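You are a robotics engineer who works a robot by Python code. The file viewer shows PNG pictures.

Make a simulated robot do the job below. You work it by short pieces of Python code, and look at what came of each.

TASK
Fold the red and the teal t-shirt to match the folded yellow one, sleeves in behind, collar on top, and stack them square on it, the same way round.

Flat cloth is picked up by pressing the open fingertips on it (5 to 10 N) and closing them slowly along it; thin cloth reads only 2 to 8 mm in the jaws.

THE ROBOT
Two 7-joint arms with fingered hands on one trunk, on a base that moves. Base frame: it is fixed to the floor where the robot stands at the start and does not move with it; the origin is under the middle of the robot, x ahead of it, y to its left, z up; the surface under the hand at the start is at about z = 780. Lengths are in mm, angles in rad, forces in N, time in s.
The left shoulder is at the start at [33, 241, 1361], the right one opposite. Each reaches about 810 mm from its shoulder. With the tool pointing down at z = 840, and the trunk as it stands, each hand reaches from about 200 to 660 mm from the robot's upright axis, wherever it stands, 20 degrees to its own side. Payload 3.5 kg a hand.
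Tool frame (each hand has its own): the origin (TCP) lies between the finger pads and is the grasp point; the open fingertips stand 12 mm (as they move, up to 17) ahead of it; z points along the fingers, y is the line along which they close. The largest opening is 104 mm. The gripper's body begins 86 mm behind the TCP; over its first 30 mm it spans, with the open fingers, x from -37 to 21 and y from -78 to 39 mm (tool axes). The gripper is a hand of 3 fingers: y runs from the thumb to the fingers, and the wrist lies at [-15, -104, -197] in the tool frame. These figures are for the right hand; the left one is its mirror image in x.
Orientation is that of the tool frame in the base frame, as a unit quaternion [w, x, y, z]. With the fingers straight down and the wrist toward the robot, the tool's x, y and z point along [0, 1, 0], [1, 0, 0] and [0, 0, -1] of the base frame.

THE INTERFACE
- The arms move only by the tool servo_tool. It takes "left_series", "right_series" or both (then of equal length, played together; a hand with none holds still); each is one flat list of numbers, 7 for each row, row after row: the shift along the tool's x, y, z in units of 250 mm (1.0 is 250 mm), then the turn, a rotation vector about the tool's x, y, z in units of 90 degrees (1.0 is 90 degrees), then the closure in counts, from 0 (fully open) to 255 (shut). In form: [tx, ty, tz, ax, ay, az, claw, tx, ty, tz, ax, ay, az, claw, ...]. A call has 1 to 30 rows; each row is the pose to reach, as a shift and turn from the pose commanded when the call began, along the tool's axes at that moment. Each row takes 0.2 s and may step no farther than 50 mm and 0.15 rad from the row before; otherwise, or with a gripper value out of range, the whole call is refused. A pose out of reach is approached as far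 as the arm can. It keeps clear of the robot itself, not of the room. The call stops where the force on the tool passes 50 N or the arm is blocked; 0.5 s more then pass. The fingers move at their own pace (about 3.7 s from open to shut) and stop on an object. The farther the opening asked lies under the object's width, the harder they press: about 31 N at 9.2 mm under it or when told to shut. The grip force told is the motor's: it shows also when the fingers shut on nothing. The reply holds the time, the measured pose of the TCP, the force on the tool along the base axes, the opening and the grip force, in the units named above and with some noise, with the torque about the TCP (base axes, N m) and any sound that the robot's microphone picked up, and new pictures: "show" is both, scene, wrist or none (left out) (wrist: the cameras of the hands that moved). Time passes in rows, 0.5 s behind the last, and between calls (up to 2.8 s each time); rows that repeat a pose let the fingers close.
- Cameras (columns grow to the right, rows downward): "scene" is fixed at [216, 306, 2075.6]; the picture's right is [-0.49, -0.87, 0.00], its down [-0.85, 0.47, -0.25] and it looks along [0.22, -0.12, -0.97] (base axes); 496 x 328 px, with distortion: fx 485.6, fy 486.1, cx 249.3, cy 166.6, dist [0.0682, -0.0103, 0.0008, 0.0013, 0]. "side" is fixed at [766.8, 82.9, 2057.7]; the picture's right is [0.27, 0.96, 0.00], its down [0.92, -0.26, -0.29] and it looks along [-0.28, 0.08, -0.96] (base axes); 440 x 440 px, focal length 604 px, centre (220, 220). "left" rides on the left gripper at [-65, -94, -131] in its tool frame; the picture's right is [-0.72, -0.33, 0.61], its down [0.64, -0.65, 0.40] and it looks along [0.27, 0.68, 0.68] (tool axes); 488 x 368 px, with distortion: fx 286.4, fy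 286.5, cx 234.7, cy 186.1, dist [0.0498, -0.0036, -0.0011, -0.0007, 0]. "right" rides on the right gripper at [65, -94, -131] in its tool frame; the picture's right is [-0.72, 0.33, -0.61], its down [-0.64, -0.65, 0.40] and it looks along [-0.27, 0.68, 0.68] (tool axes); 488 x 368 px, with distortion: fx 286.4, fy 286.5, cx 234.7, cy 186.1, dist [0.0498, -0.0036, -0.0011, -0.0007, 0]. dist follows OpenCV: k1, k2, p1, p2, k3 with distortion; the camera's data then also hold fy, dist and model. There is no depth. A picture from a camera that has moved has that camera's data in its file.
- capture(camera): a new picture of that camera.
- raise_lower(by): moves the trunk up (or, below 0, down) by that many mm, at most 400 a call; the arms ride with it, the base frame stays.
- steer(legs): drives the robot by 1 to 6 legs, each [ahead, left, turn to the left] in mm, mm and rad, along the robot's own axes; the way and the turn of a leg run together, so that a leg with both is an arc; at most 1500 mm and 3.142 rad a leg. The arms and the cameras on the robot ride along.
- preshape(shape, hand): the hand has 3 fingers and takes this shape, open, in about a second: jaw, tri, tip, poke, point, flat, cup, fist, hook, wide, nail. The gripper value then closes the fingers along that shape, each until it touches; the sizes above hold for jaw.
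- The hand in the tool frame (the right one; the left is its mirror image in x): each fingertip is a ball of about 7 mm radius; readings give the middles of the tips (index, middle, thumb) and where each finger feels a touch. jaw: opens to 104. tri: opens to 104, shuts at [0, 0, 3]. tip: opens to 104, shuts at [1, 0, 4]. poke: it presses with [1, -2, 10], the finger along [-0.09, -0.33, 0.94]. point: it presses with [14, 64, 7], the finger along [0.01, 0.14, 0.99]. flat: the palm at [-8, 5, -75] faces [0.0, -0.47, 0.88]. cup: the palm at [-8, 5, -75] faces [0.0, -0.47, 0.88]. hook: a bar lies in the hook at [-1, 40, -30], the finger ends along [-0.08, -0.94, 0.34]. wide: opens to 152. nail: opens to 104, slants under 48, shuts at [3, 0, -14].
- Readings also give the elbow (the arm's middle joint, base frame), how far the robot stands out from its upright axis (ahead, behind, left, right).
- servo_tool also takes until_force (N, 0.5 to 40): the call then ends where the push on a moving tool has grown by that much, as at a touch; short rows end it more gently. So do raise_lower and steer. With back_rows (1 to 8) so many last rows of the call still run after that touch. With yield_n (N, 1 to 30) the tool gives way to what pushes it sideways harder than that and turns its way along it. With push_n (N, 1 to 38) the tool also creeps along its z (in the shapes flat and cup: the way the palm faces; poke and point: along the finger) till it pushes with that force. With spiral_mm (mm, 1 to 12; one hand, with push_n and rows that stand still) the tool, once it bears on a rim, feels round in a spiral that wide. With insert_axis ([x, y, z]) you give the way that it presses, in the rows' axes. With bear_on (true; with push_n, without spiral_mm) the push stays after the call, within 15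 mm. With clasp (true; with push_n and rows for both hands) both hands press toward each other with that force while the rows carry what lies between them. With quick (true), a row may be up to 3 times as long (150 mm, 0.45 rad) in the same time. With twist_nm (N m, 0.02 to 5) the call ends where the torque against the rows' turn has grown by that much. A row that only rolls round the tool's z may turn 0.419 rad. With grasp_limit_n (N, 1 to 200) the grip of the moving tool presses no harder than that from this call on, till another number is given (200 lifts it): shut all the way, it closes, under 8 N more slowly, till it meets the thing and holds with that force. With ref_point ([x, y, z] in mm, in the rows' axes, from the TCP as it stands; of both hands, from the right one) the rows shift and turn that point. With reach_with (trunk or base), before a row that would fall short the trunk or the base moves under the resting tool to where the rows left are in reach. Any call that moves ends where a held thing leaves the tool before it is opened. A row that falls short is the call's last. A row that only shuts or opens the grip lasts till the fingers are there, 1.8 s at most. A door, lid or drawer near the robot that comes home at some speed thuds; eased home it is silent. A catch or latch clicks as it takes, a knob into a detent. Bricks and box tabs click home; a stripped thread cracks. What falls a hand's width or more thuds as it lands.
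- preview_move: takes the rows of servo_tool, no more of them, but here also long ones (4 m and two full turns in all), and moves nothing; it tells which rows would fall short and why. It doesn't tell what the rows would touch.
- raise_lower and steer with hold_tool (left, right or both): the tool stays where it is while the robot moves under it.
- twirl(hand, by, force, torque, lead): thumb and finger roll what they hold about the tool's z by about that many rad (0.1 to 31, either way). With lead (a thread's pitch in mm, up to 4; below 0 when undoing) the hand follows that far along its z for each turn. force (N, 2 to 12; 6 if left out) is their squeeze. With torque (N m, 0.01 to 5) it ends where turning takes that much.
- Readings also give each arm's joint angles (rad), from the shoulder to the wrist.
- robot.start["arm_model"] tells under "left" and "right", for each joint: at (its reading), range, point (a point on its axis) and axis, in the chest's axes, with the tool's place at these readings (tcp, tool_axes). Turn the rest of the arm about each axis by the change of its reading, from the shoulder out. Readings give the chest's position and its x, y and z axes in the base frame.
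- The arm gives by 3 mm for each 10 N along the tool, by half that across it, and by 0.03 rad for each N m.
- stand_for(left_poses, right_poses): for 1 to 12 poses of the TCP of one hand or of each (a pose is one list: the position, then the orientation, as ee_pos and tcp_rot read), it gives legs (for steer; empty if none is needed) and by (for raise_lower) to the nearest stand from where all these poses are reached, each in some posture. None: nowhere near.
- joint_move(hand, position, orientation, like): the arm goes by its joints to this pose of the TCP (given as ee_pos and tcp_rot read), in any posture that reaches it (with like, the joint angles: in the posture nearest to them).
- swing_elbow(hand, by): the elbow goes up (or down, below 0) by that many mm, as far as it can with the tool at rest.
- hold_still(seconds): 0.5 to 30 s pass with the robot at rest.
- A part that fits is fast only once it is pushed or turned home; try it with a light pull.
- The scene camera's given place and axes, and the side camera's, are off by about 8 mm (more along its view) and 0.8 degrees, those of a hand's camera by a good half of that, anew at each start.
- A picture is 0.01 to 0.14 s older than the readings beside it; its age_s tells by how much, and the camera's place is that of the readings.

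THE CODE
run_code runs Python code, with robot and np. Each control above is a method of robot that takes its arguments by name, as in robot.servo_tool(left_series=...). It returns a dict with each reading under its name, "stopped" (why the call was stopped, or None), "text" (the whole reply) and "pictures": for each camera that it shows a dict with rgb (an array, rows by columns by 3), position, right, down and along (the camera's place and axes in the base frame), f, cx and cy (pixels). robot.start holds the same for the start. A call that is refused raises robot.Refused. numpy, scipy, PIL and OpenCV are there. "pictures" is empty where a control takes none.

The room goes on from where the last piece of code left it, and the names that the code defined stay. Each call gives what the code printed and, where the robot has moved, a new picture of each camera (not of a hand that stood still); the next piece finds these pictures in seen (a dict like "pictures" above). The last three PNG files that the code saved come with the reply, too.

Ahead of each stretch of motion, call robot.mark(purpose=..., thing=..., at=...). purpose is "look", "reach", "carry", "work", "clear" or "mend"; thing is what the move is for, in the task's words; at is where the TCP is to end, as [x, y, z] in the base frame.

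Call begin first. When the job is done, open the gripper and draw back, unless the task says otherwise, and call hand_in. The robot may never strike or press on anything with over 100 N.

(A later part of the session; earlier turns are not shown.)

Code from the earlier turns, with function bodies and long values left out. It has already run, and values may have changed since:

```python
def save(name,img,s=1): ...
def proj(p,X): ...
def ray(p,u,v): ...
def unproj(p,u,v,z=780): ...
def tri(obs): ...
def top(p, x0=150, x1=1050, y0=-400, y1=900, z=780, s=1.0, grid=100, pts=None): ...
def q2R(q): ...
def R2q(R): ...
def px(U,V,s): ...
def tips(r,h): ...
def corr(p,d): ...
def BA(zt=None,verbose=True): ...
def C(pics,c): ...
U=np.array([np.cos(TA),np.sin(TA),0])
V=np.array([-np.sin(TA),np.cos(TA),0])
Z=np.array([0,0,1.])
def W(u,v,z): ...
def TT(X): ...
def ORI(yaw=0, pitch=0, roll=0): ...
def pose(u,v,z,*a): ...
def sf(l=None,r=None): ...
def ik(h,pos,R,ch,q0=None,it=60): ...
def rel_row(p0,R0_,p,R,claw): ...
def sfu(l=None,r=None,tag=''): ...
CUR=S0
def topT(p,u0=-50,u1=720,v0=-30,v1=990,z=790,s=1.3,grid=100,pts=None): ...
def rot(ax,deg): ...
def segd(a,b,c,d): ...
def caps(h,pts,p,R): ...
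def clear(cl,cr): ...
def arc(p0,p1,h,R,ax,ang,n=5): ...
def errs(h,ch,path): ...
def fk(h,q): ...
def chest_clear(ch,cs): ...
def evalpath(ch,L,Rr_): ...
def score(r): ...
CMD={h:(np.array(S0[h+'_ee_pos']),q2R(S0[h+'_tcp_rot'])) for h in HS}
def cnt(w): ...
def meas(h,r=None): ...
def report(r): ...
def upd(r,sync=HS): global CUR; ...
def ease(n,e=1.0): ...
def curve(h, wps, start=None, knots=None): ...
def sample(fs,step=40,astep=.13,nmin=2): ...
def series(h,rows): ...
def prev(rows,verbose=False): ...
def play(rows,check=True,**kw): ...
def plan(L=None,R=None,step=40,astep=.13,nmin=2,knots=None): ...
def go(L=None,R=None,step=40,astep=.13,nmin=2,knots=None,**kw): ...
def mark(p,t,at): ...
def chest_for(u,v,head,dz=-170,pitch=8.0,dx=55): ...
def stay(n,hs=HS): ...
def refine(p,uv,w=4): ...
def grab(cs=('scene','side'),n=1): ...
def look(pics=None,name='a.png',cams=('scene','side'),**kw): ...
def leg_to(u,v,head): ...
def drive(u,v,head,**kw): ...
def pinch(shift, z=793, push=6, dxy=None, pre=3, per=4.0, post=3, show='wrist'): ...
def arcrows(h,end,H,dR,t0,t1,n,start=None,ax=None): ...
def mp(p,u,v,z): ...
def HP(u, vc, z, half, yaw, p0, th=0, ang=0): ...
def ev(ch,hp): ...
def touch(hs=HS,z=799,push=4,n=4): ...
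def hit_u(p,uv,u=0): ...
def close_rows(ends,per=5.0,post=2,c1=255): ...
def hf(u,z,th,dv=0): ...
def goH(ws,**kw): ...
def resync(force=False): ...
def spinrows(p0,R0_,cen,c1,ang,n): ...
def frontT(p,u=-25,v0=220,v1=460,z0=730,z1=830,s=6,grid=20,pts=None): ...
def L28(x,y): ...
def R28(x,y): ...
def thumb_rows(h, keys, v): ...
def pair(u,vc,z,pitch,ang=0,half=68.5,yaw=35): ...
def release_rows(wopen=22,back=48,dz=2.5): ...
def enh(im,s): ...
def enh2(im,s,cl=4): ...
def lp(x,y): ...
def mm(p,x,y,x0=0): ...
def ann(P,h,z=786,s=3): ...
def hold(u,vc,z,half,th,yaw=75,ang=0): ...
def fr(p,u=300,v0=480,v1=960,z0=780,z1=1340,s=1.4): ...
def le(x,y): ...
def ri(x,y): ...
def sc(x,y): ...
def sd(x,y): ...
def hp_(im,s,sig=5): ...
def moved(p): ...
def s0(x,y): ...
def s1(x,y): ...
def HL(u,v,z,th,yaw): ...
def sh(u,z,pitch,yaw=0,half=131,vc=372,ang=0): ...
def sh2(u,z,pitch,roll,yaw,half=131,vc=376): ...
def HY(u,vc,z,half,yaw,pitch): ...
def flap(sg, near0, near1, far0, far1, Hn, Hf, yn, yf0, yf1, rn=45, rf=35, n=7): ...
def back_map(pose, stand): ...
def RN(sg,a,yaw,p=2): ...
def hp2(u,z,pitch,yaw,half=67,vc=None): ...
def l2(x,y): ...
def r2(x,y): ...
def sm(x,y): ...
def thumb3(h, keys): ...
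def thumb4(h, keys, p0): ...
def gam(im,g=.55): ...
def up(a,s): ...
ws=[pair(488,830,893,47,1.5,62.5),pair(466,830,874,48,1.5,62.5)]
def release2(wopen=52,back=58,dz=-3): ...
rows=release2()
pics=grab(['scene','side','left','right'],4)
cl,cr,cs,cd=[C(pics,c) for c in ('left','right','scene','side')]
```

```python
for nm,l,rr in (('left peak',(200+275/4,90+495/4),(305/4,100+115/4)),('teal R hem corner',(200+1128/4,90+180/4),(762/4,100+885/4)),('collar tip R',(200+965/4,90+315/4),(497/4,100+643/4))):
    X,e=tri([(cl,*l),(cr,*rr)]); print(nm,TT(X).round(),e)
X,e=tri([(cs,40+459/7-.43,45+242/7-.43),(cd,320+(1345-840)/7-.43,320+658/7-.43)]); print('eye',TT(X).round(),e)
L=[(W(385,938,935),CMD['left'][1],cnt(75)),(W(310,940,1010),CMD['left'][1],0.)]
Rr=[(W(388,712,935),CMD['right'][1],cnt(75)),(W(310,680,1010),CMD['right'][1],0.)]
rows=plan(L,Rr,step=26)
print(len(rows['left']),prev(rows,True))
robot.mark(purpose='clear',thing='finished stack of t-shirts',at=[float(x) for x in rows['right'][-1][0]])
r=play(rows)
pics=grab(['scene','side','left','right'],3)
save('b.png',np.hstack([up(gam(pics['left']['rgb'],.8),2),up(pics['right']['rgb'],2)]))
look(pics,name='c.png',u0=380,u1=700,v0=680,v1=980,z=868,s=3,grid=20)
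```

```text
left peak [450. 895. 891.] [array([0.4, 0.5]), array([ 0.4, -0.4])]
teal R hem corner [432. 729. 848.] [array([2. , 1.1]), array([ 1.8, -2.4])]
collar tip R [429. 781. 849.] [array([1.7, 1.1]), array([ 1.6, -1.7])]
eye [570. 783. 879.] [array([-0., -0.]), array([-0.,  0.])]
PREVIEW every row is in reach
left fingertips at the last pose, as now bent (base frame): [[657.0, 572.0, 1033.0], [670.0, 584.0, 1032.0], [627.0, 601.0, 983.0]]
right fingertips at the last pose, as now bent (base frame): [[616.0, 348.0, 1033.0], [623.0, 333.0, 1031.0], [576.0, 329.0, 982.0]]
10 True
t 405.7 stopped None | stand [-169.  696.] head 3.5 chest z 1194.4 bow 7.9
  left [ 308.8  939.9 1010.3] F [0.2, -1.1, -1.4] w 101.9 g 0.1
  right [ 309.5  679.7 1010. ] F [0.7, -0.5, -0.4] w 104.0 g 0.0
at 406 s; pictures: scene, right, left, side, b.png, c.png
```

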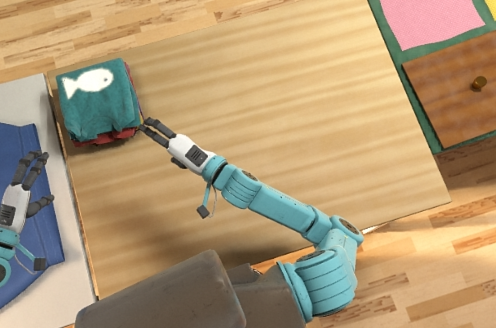

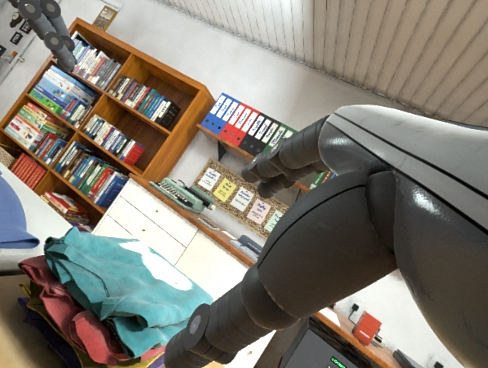

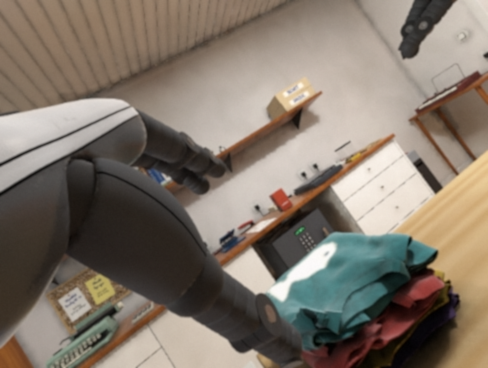

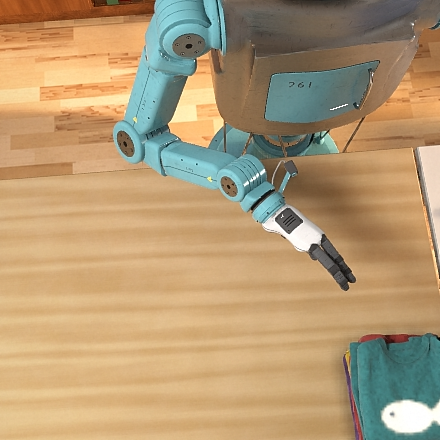

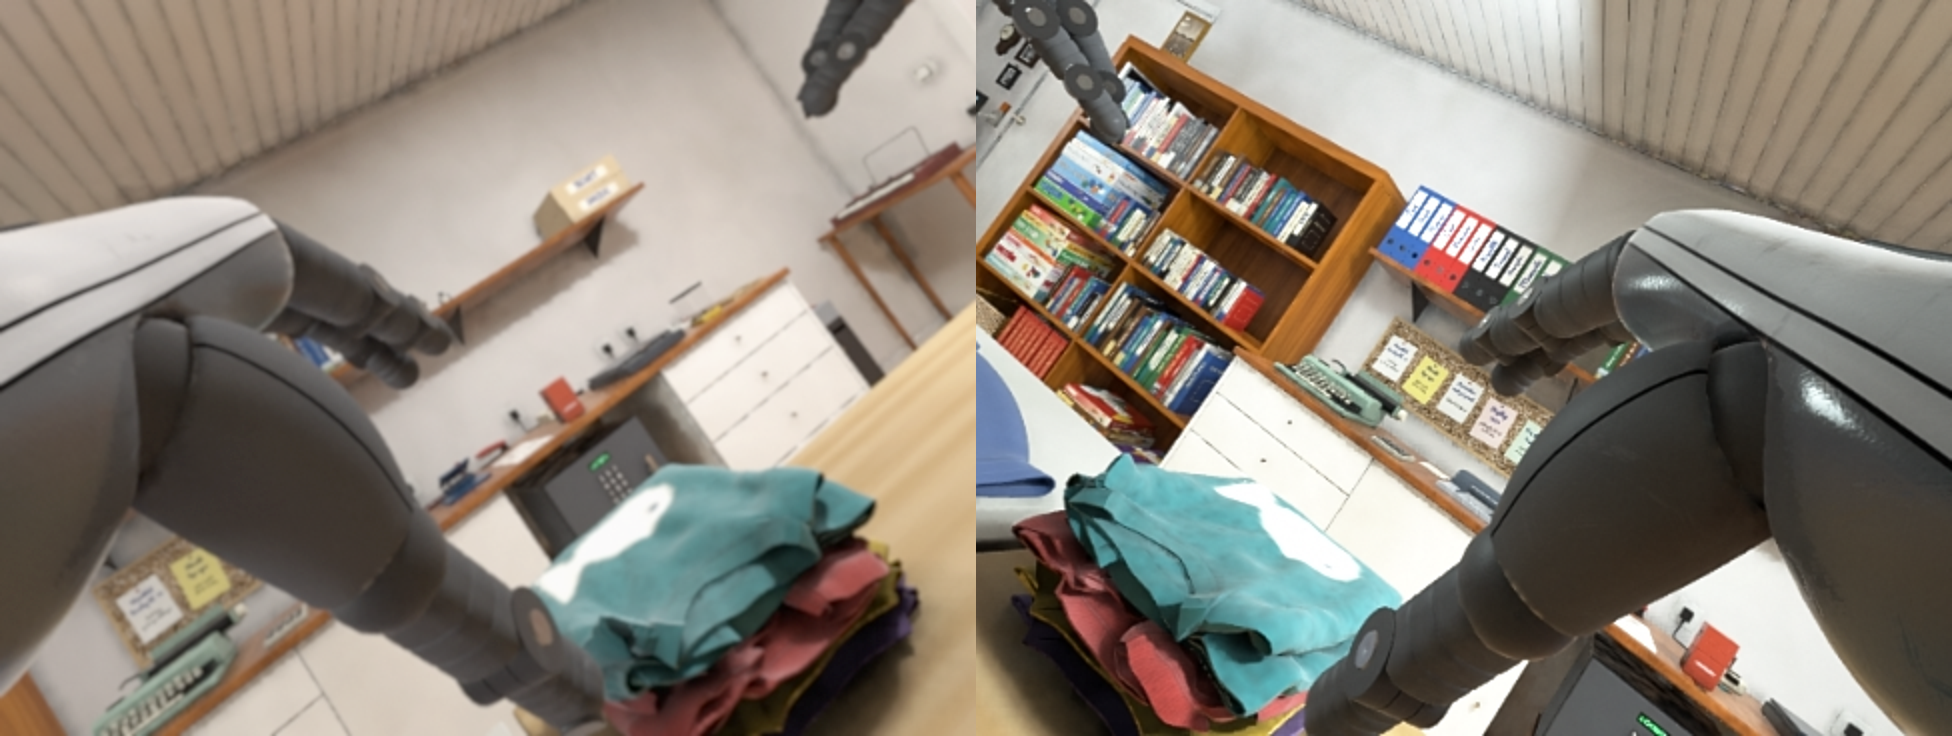

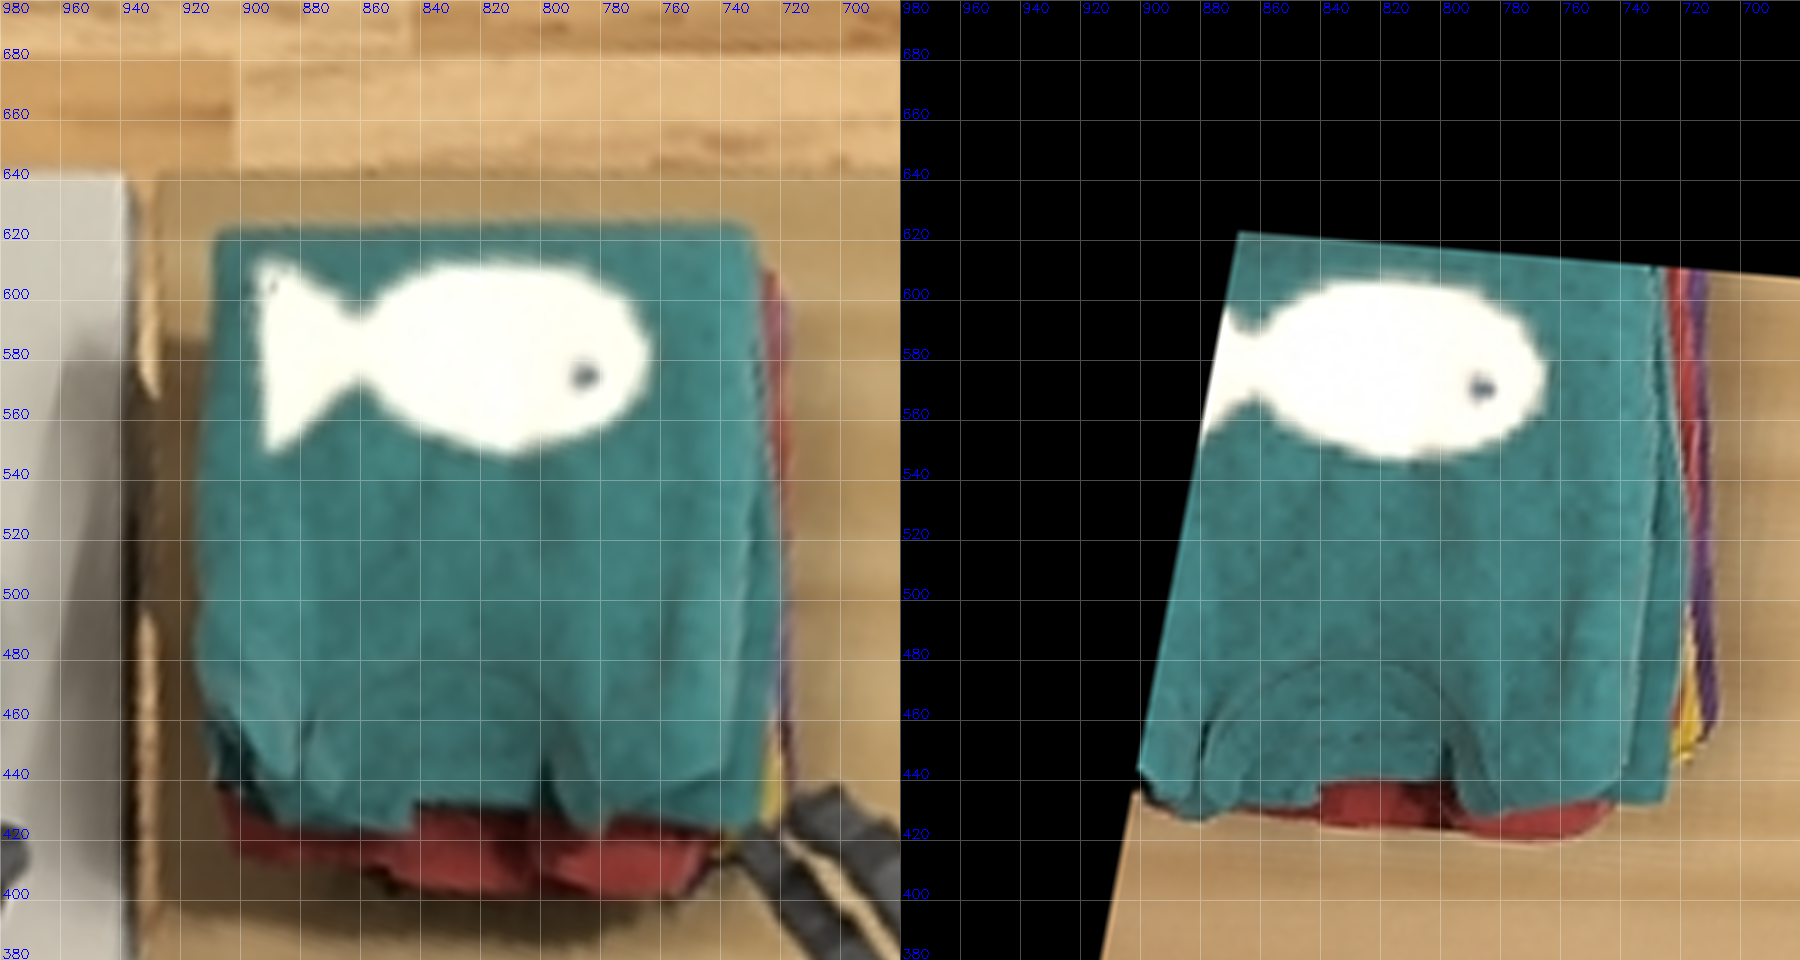

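```python
st=robot.start['pictures']
kw=dict(u0=380,u1=700,v0=680,v1=980,s=3,grid=20)
save('a.png',np.hstack([topT(C(st,'scene'),z=820,**kw),topT(C(pics,'scene'),z=870,**kw)]))
save('b.png',np.hstack([up(st['scene']['rgb'],2),up(pics['scene']['rgb'],2)]))
```

```text
at 406 s; pictures: a.png, b.png
```

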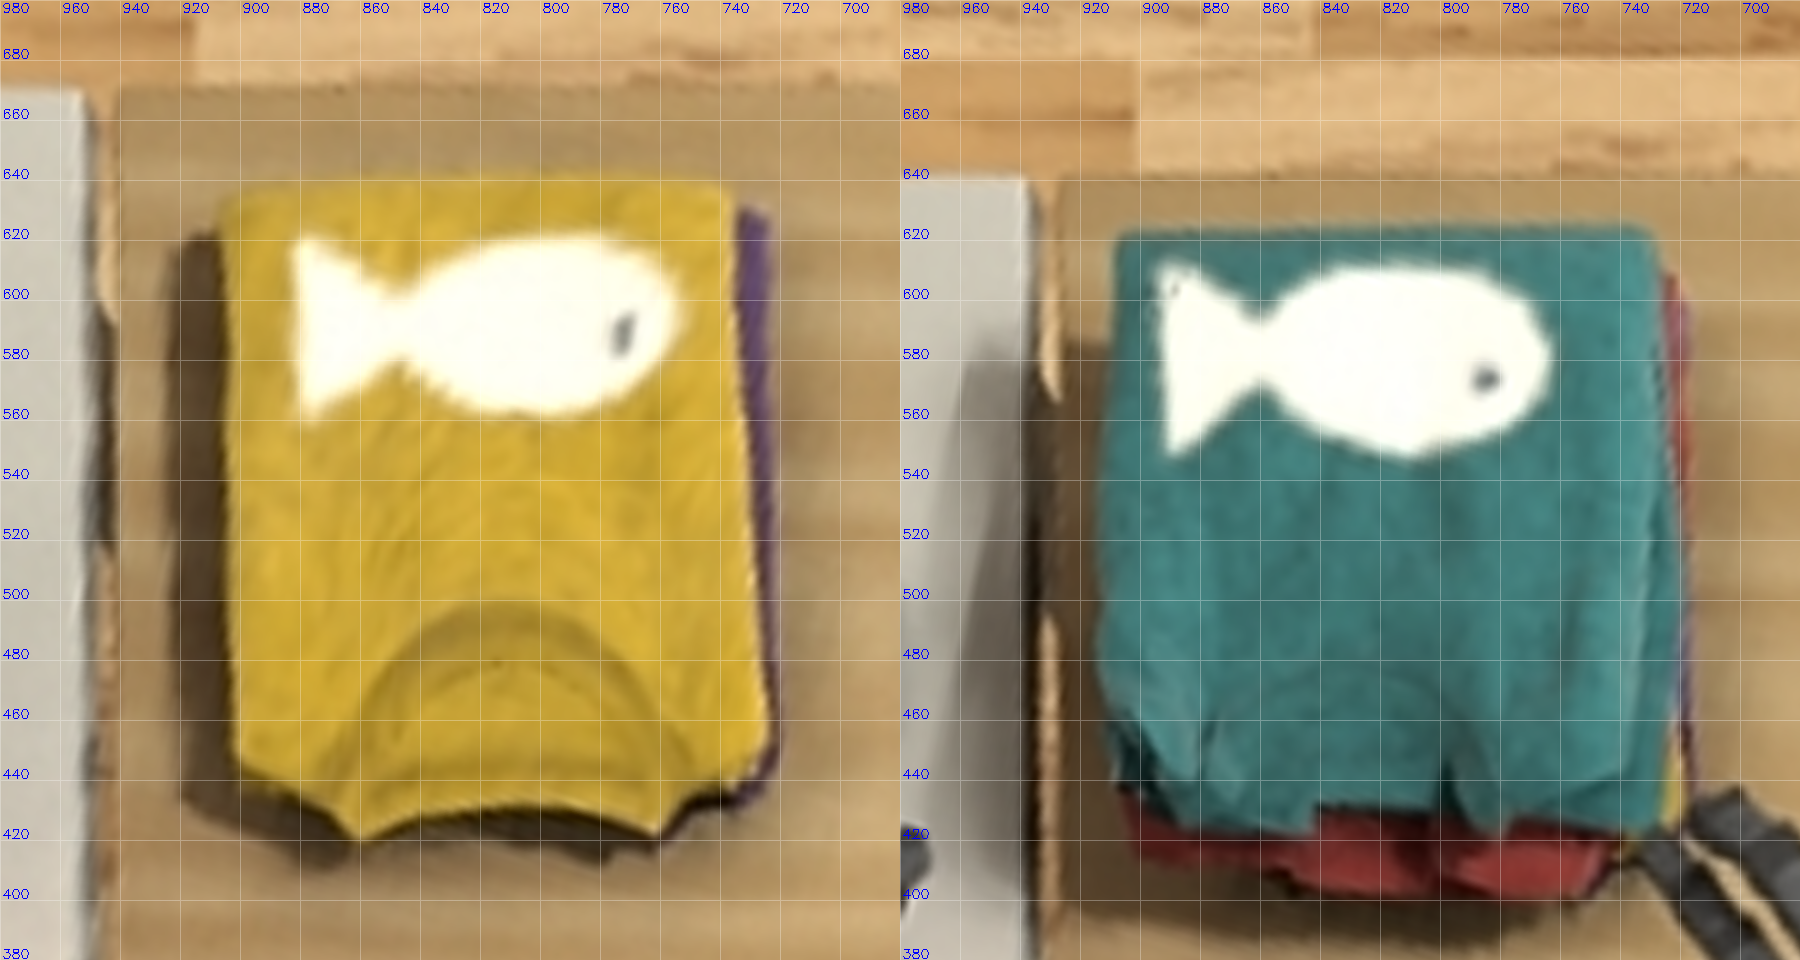

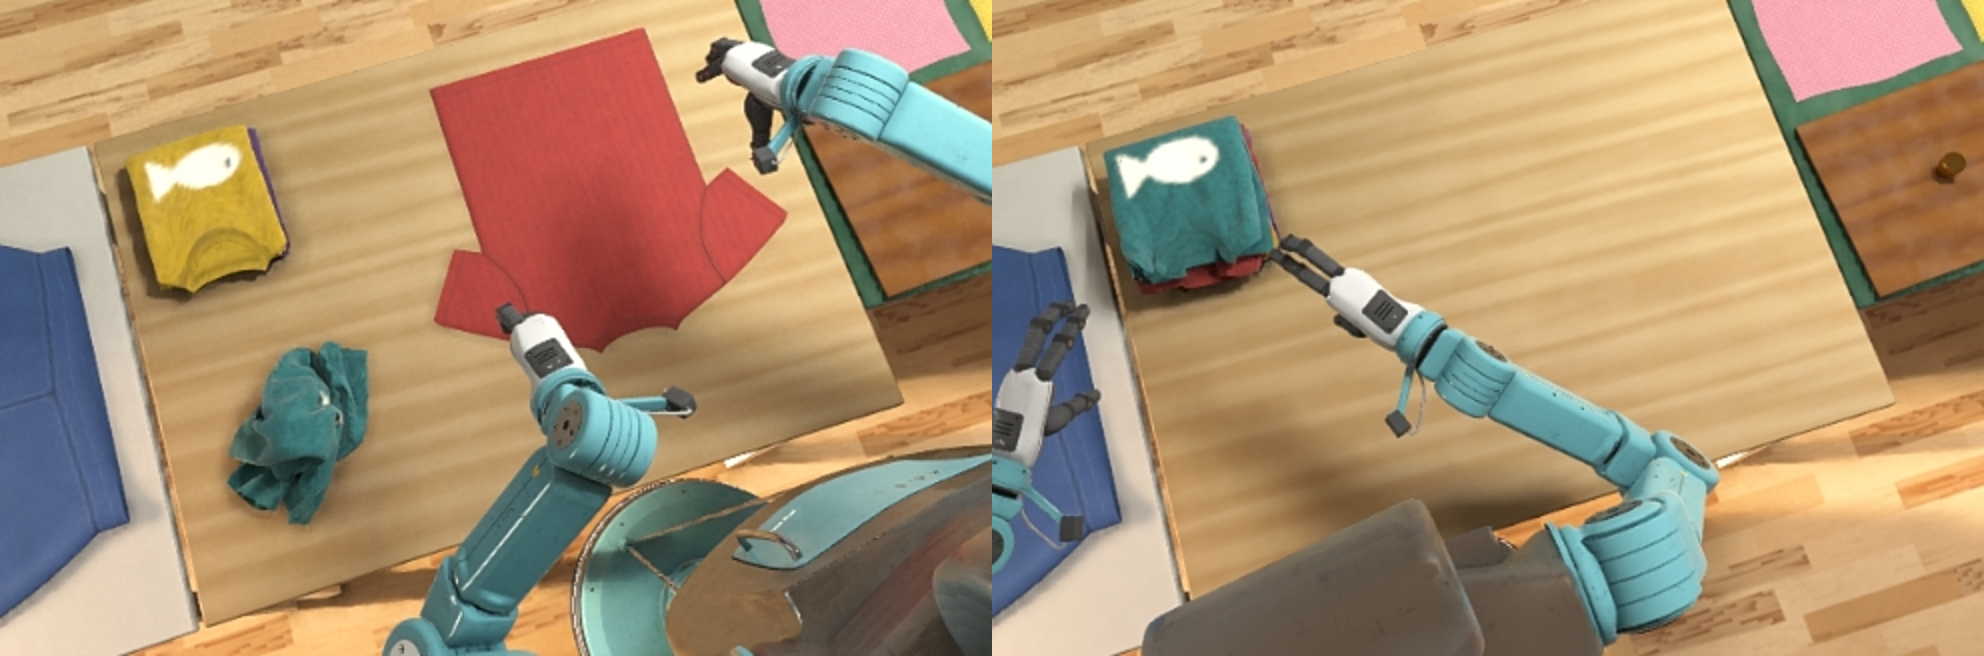

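Request:
hand_in()

```text
Handed in.
```

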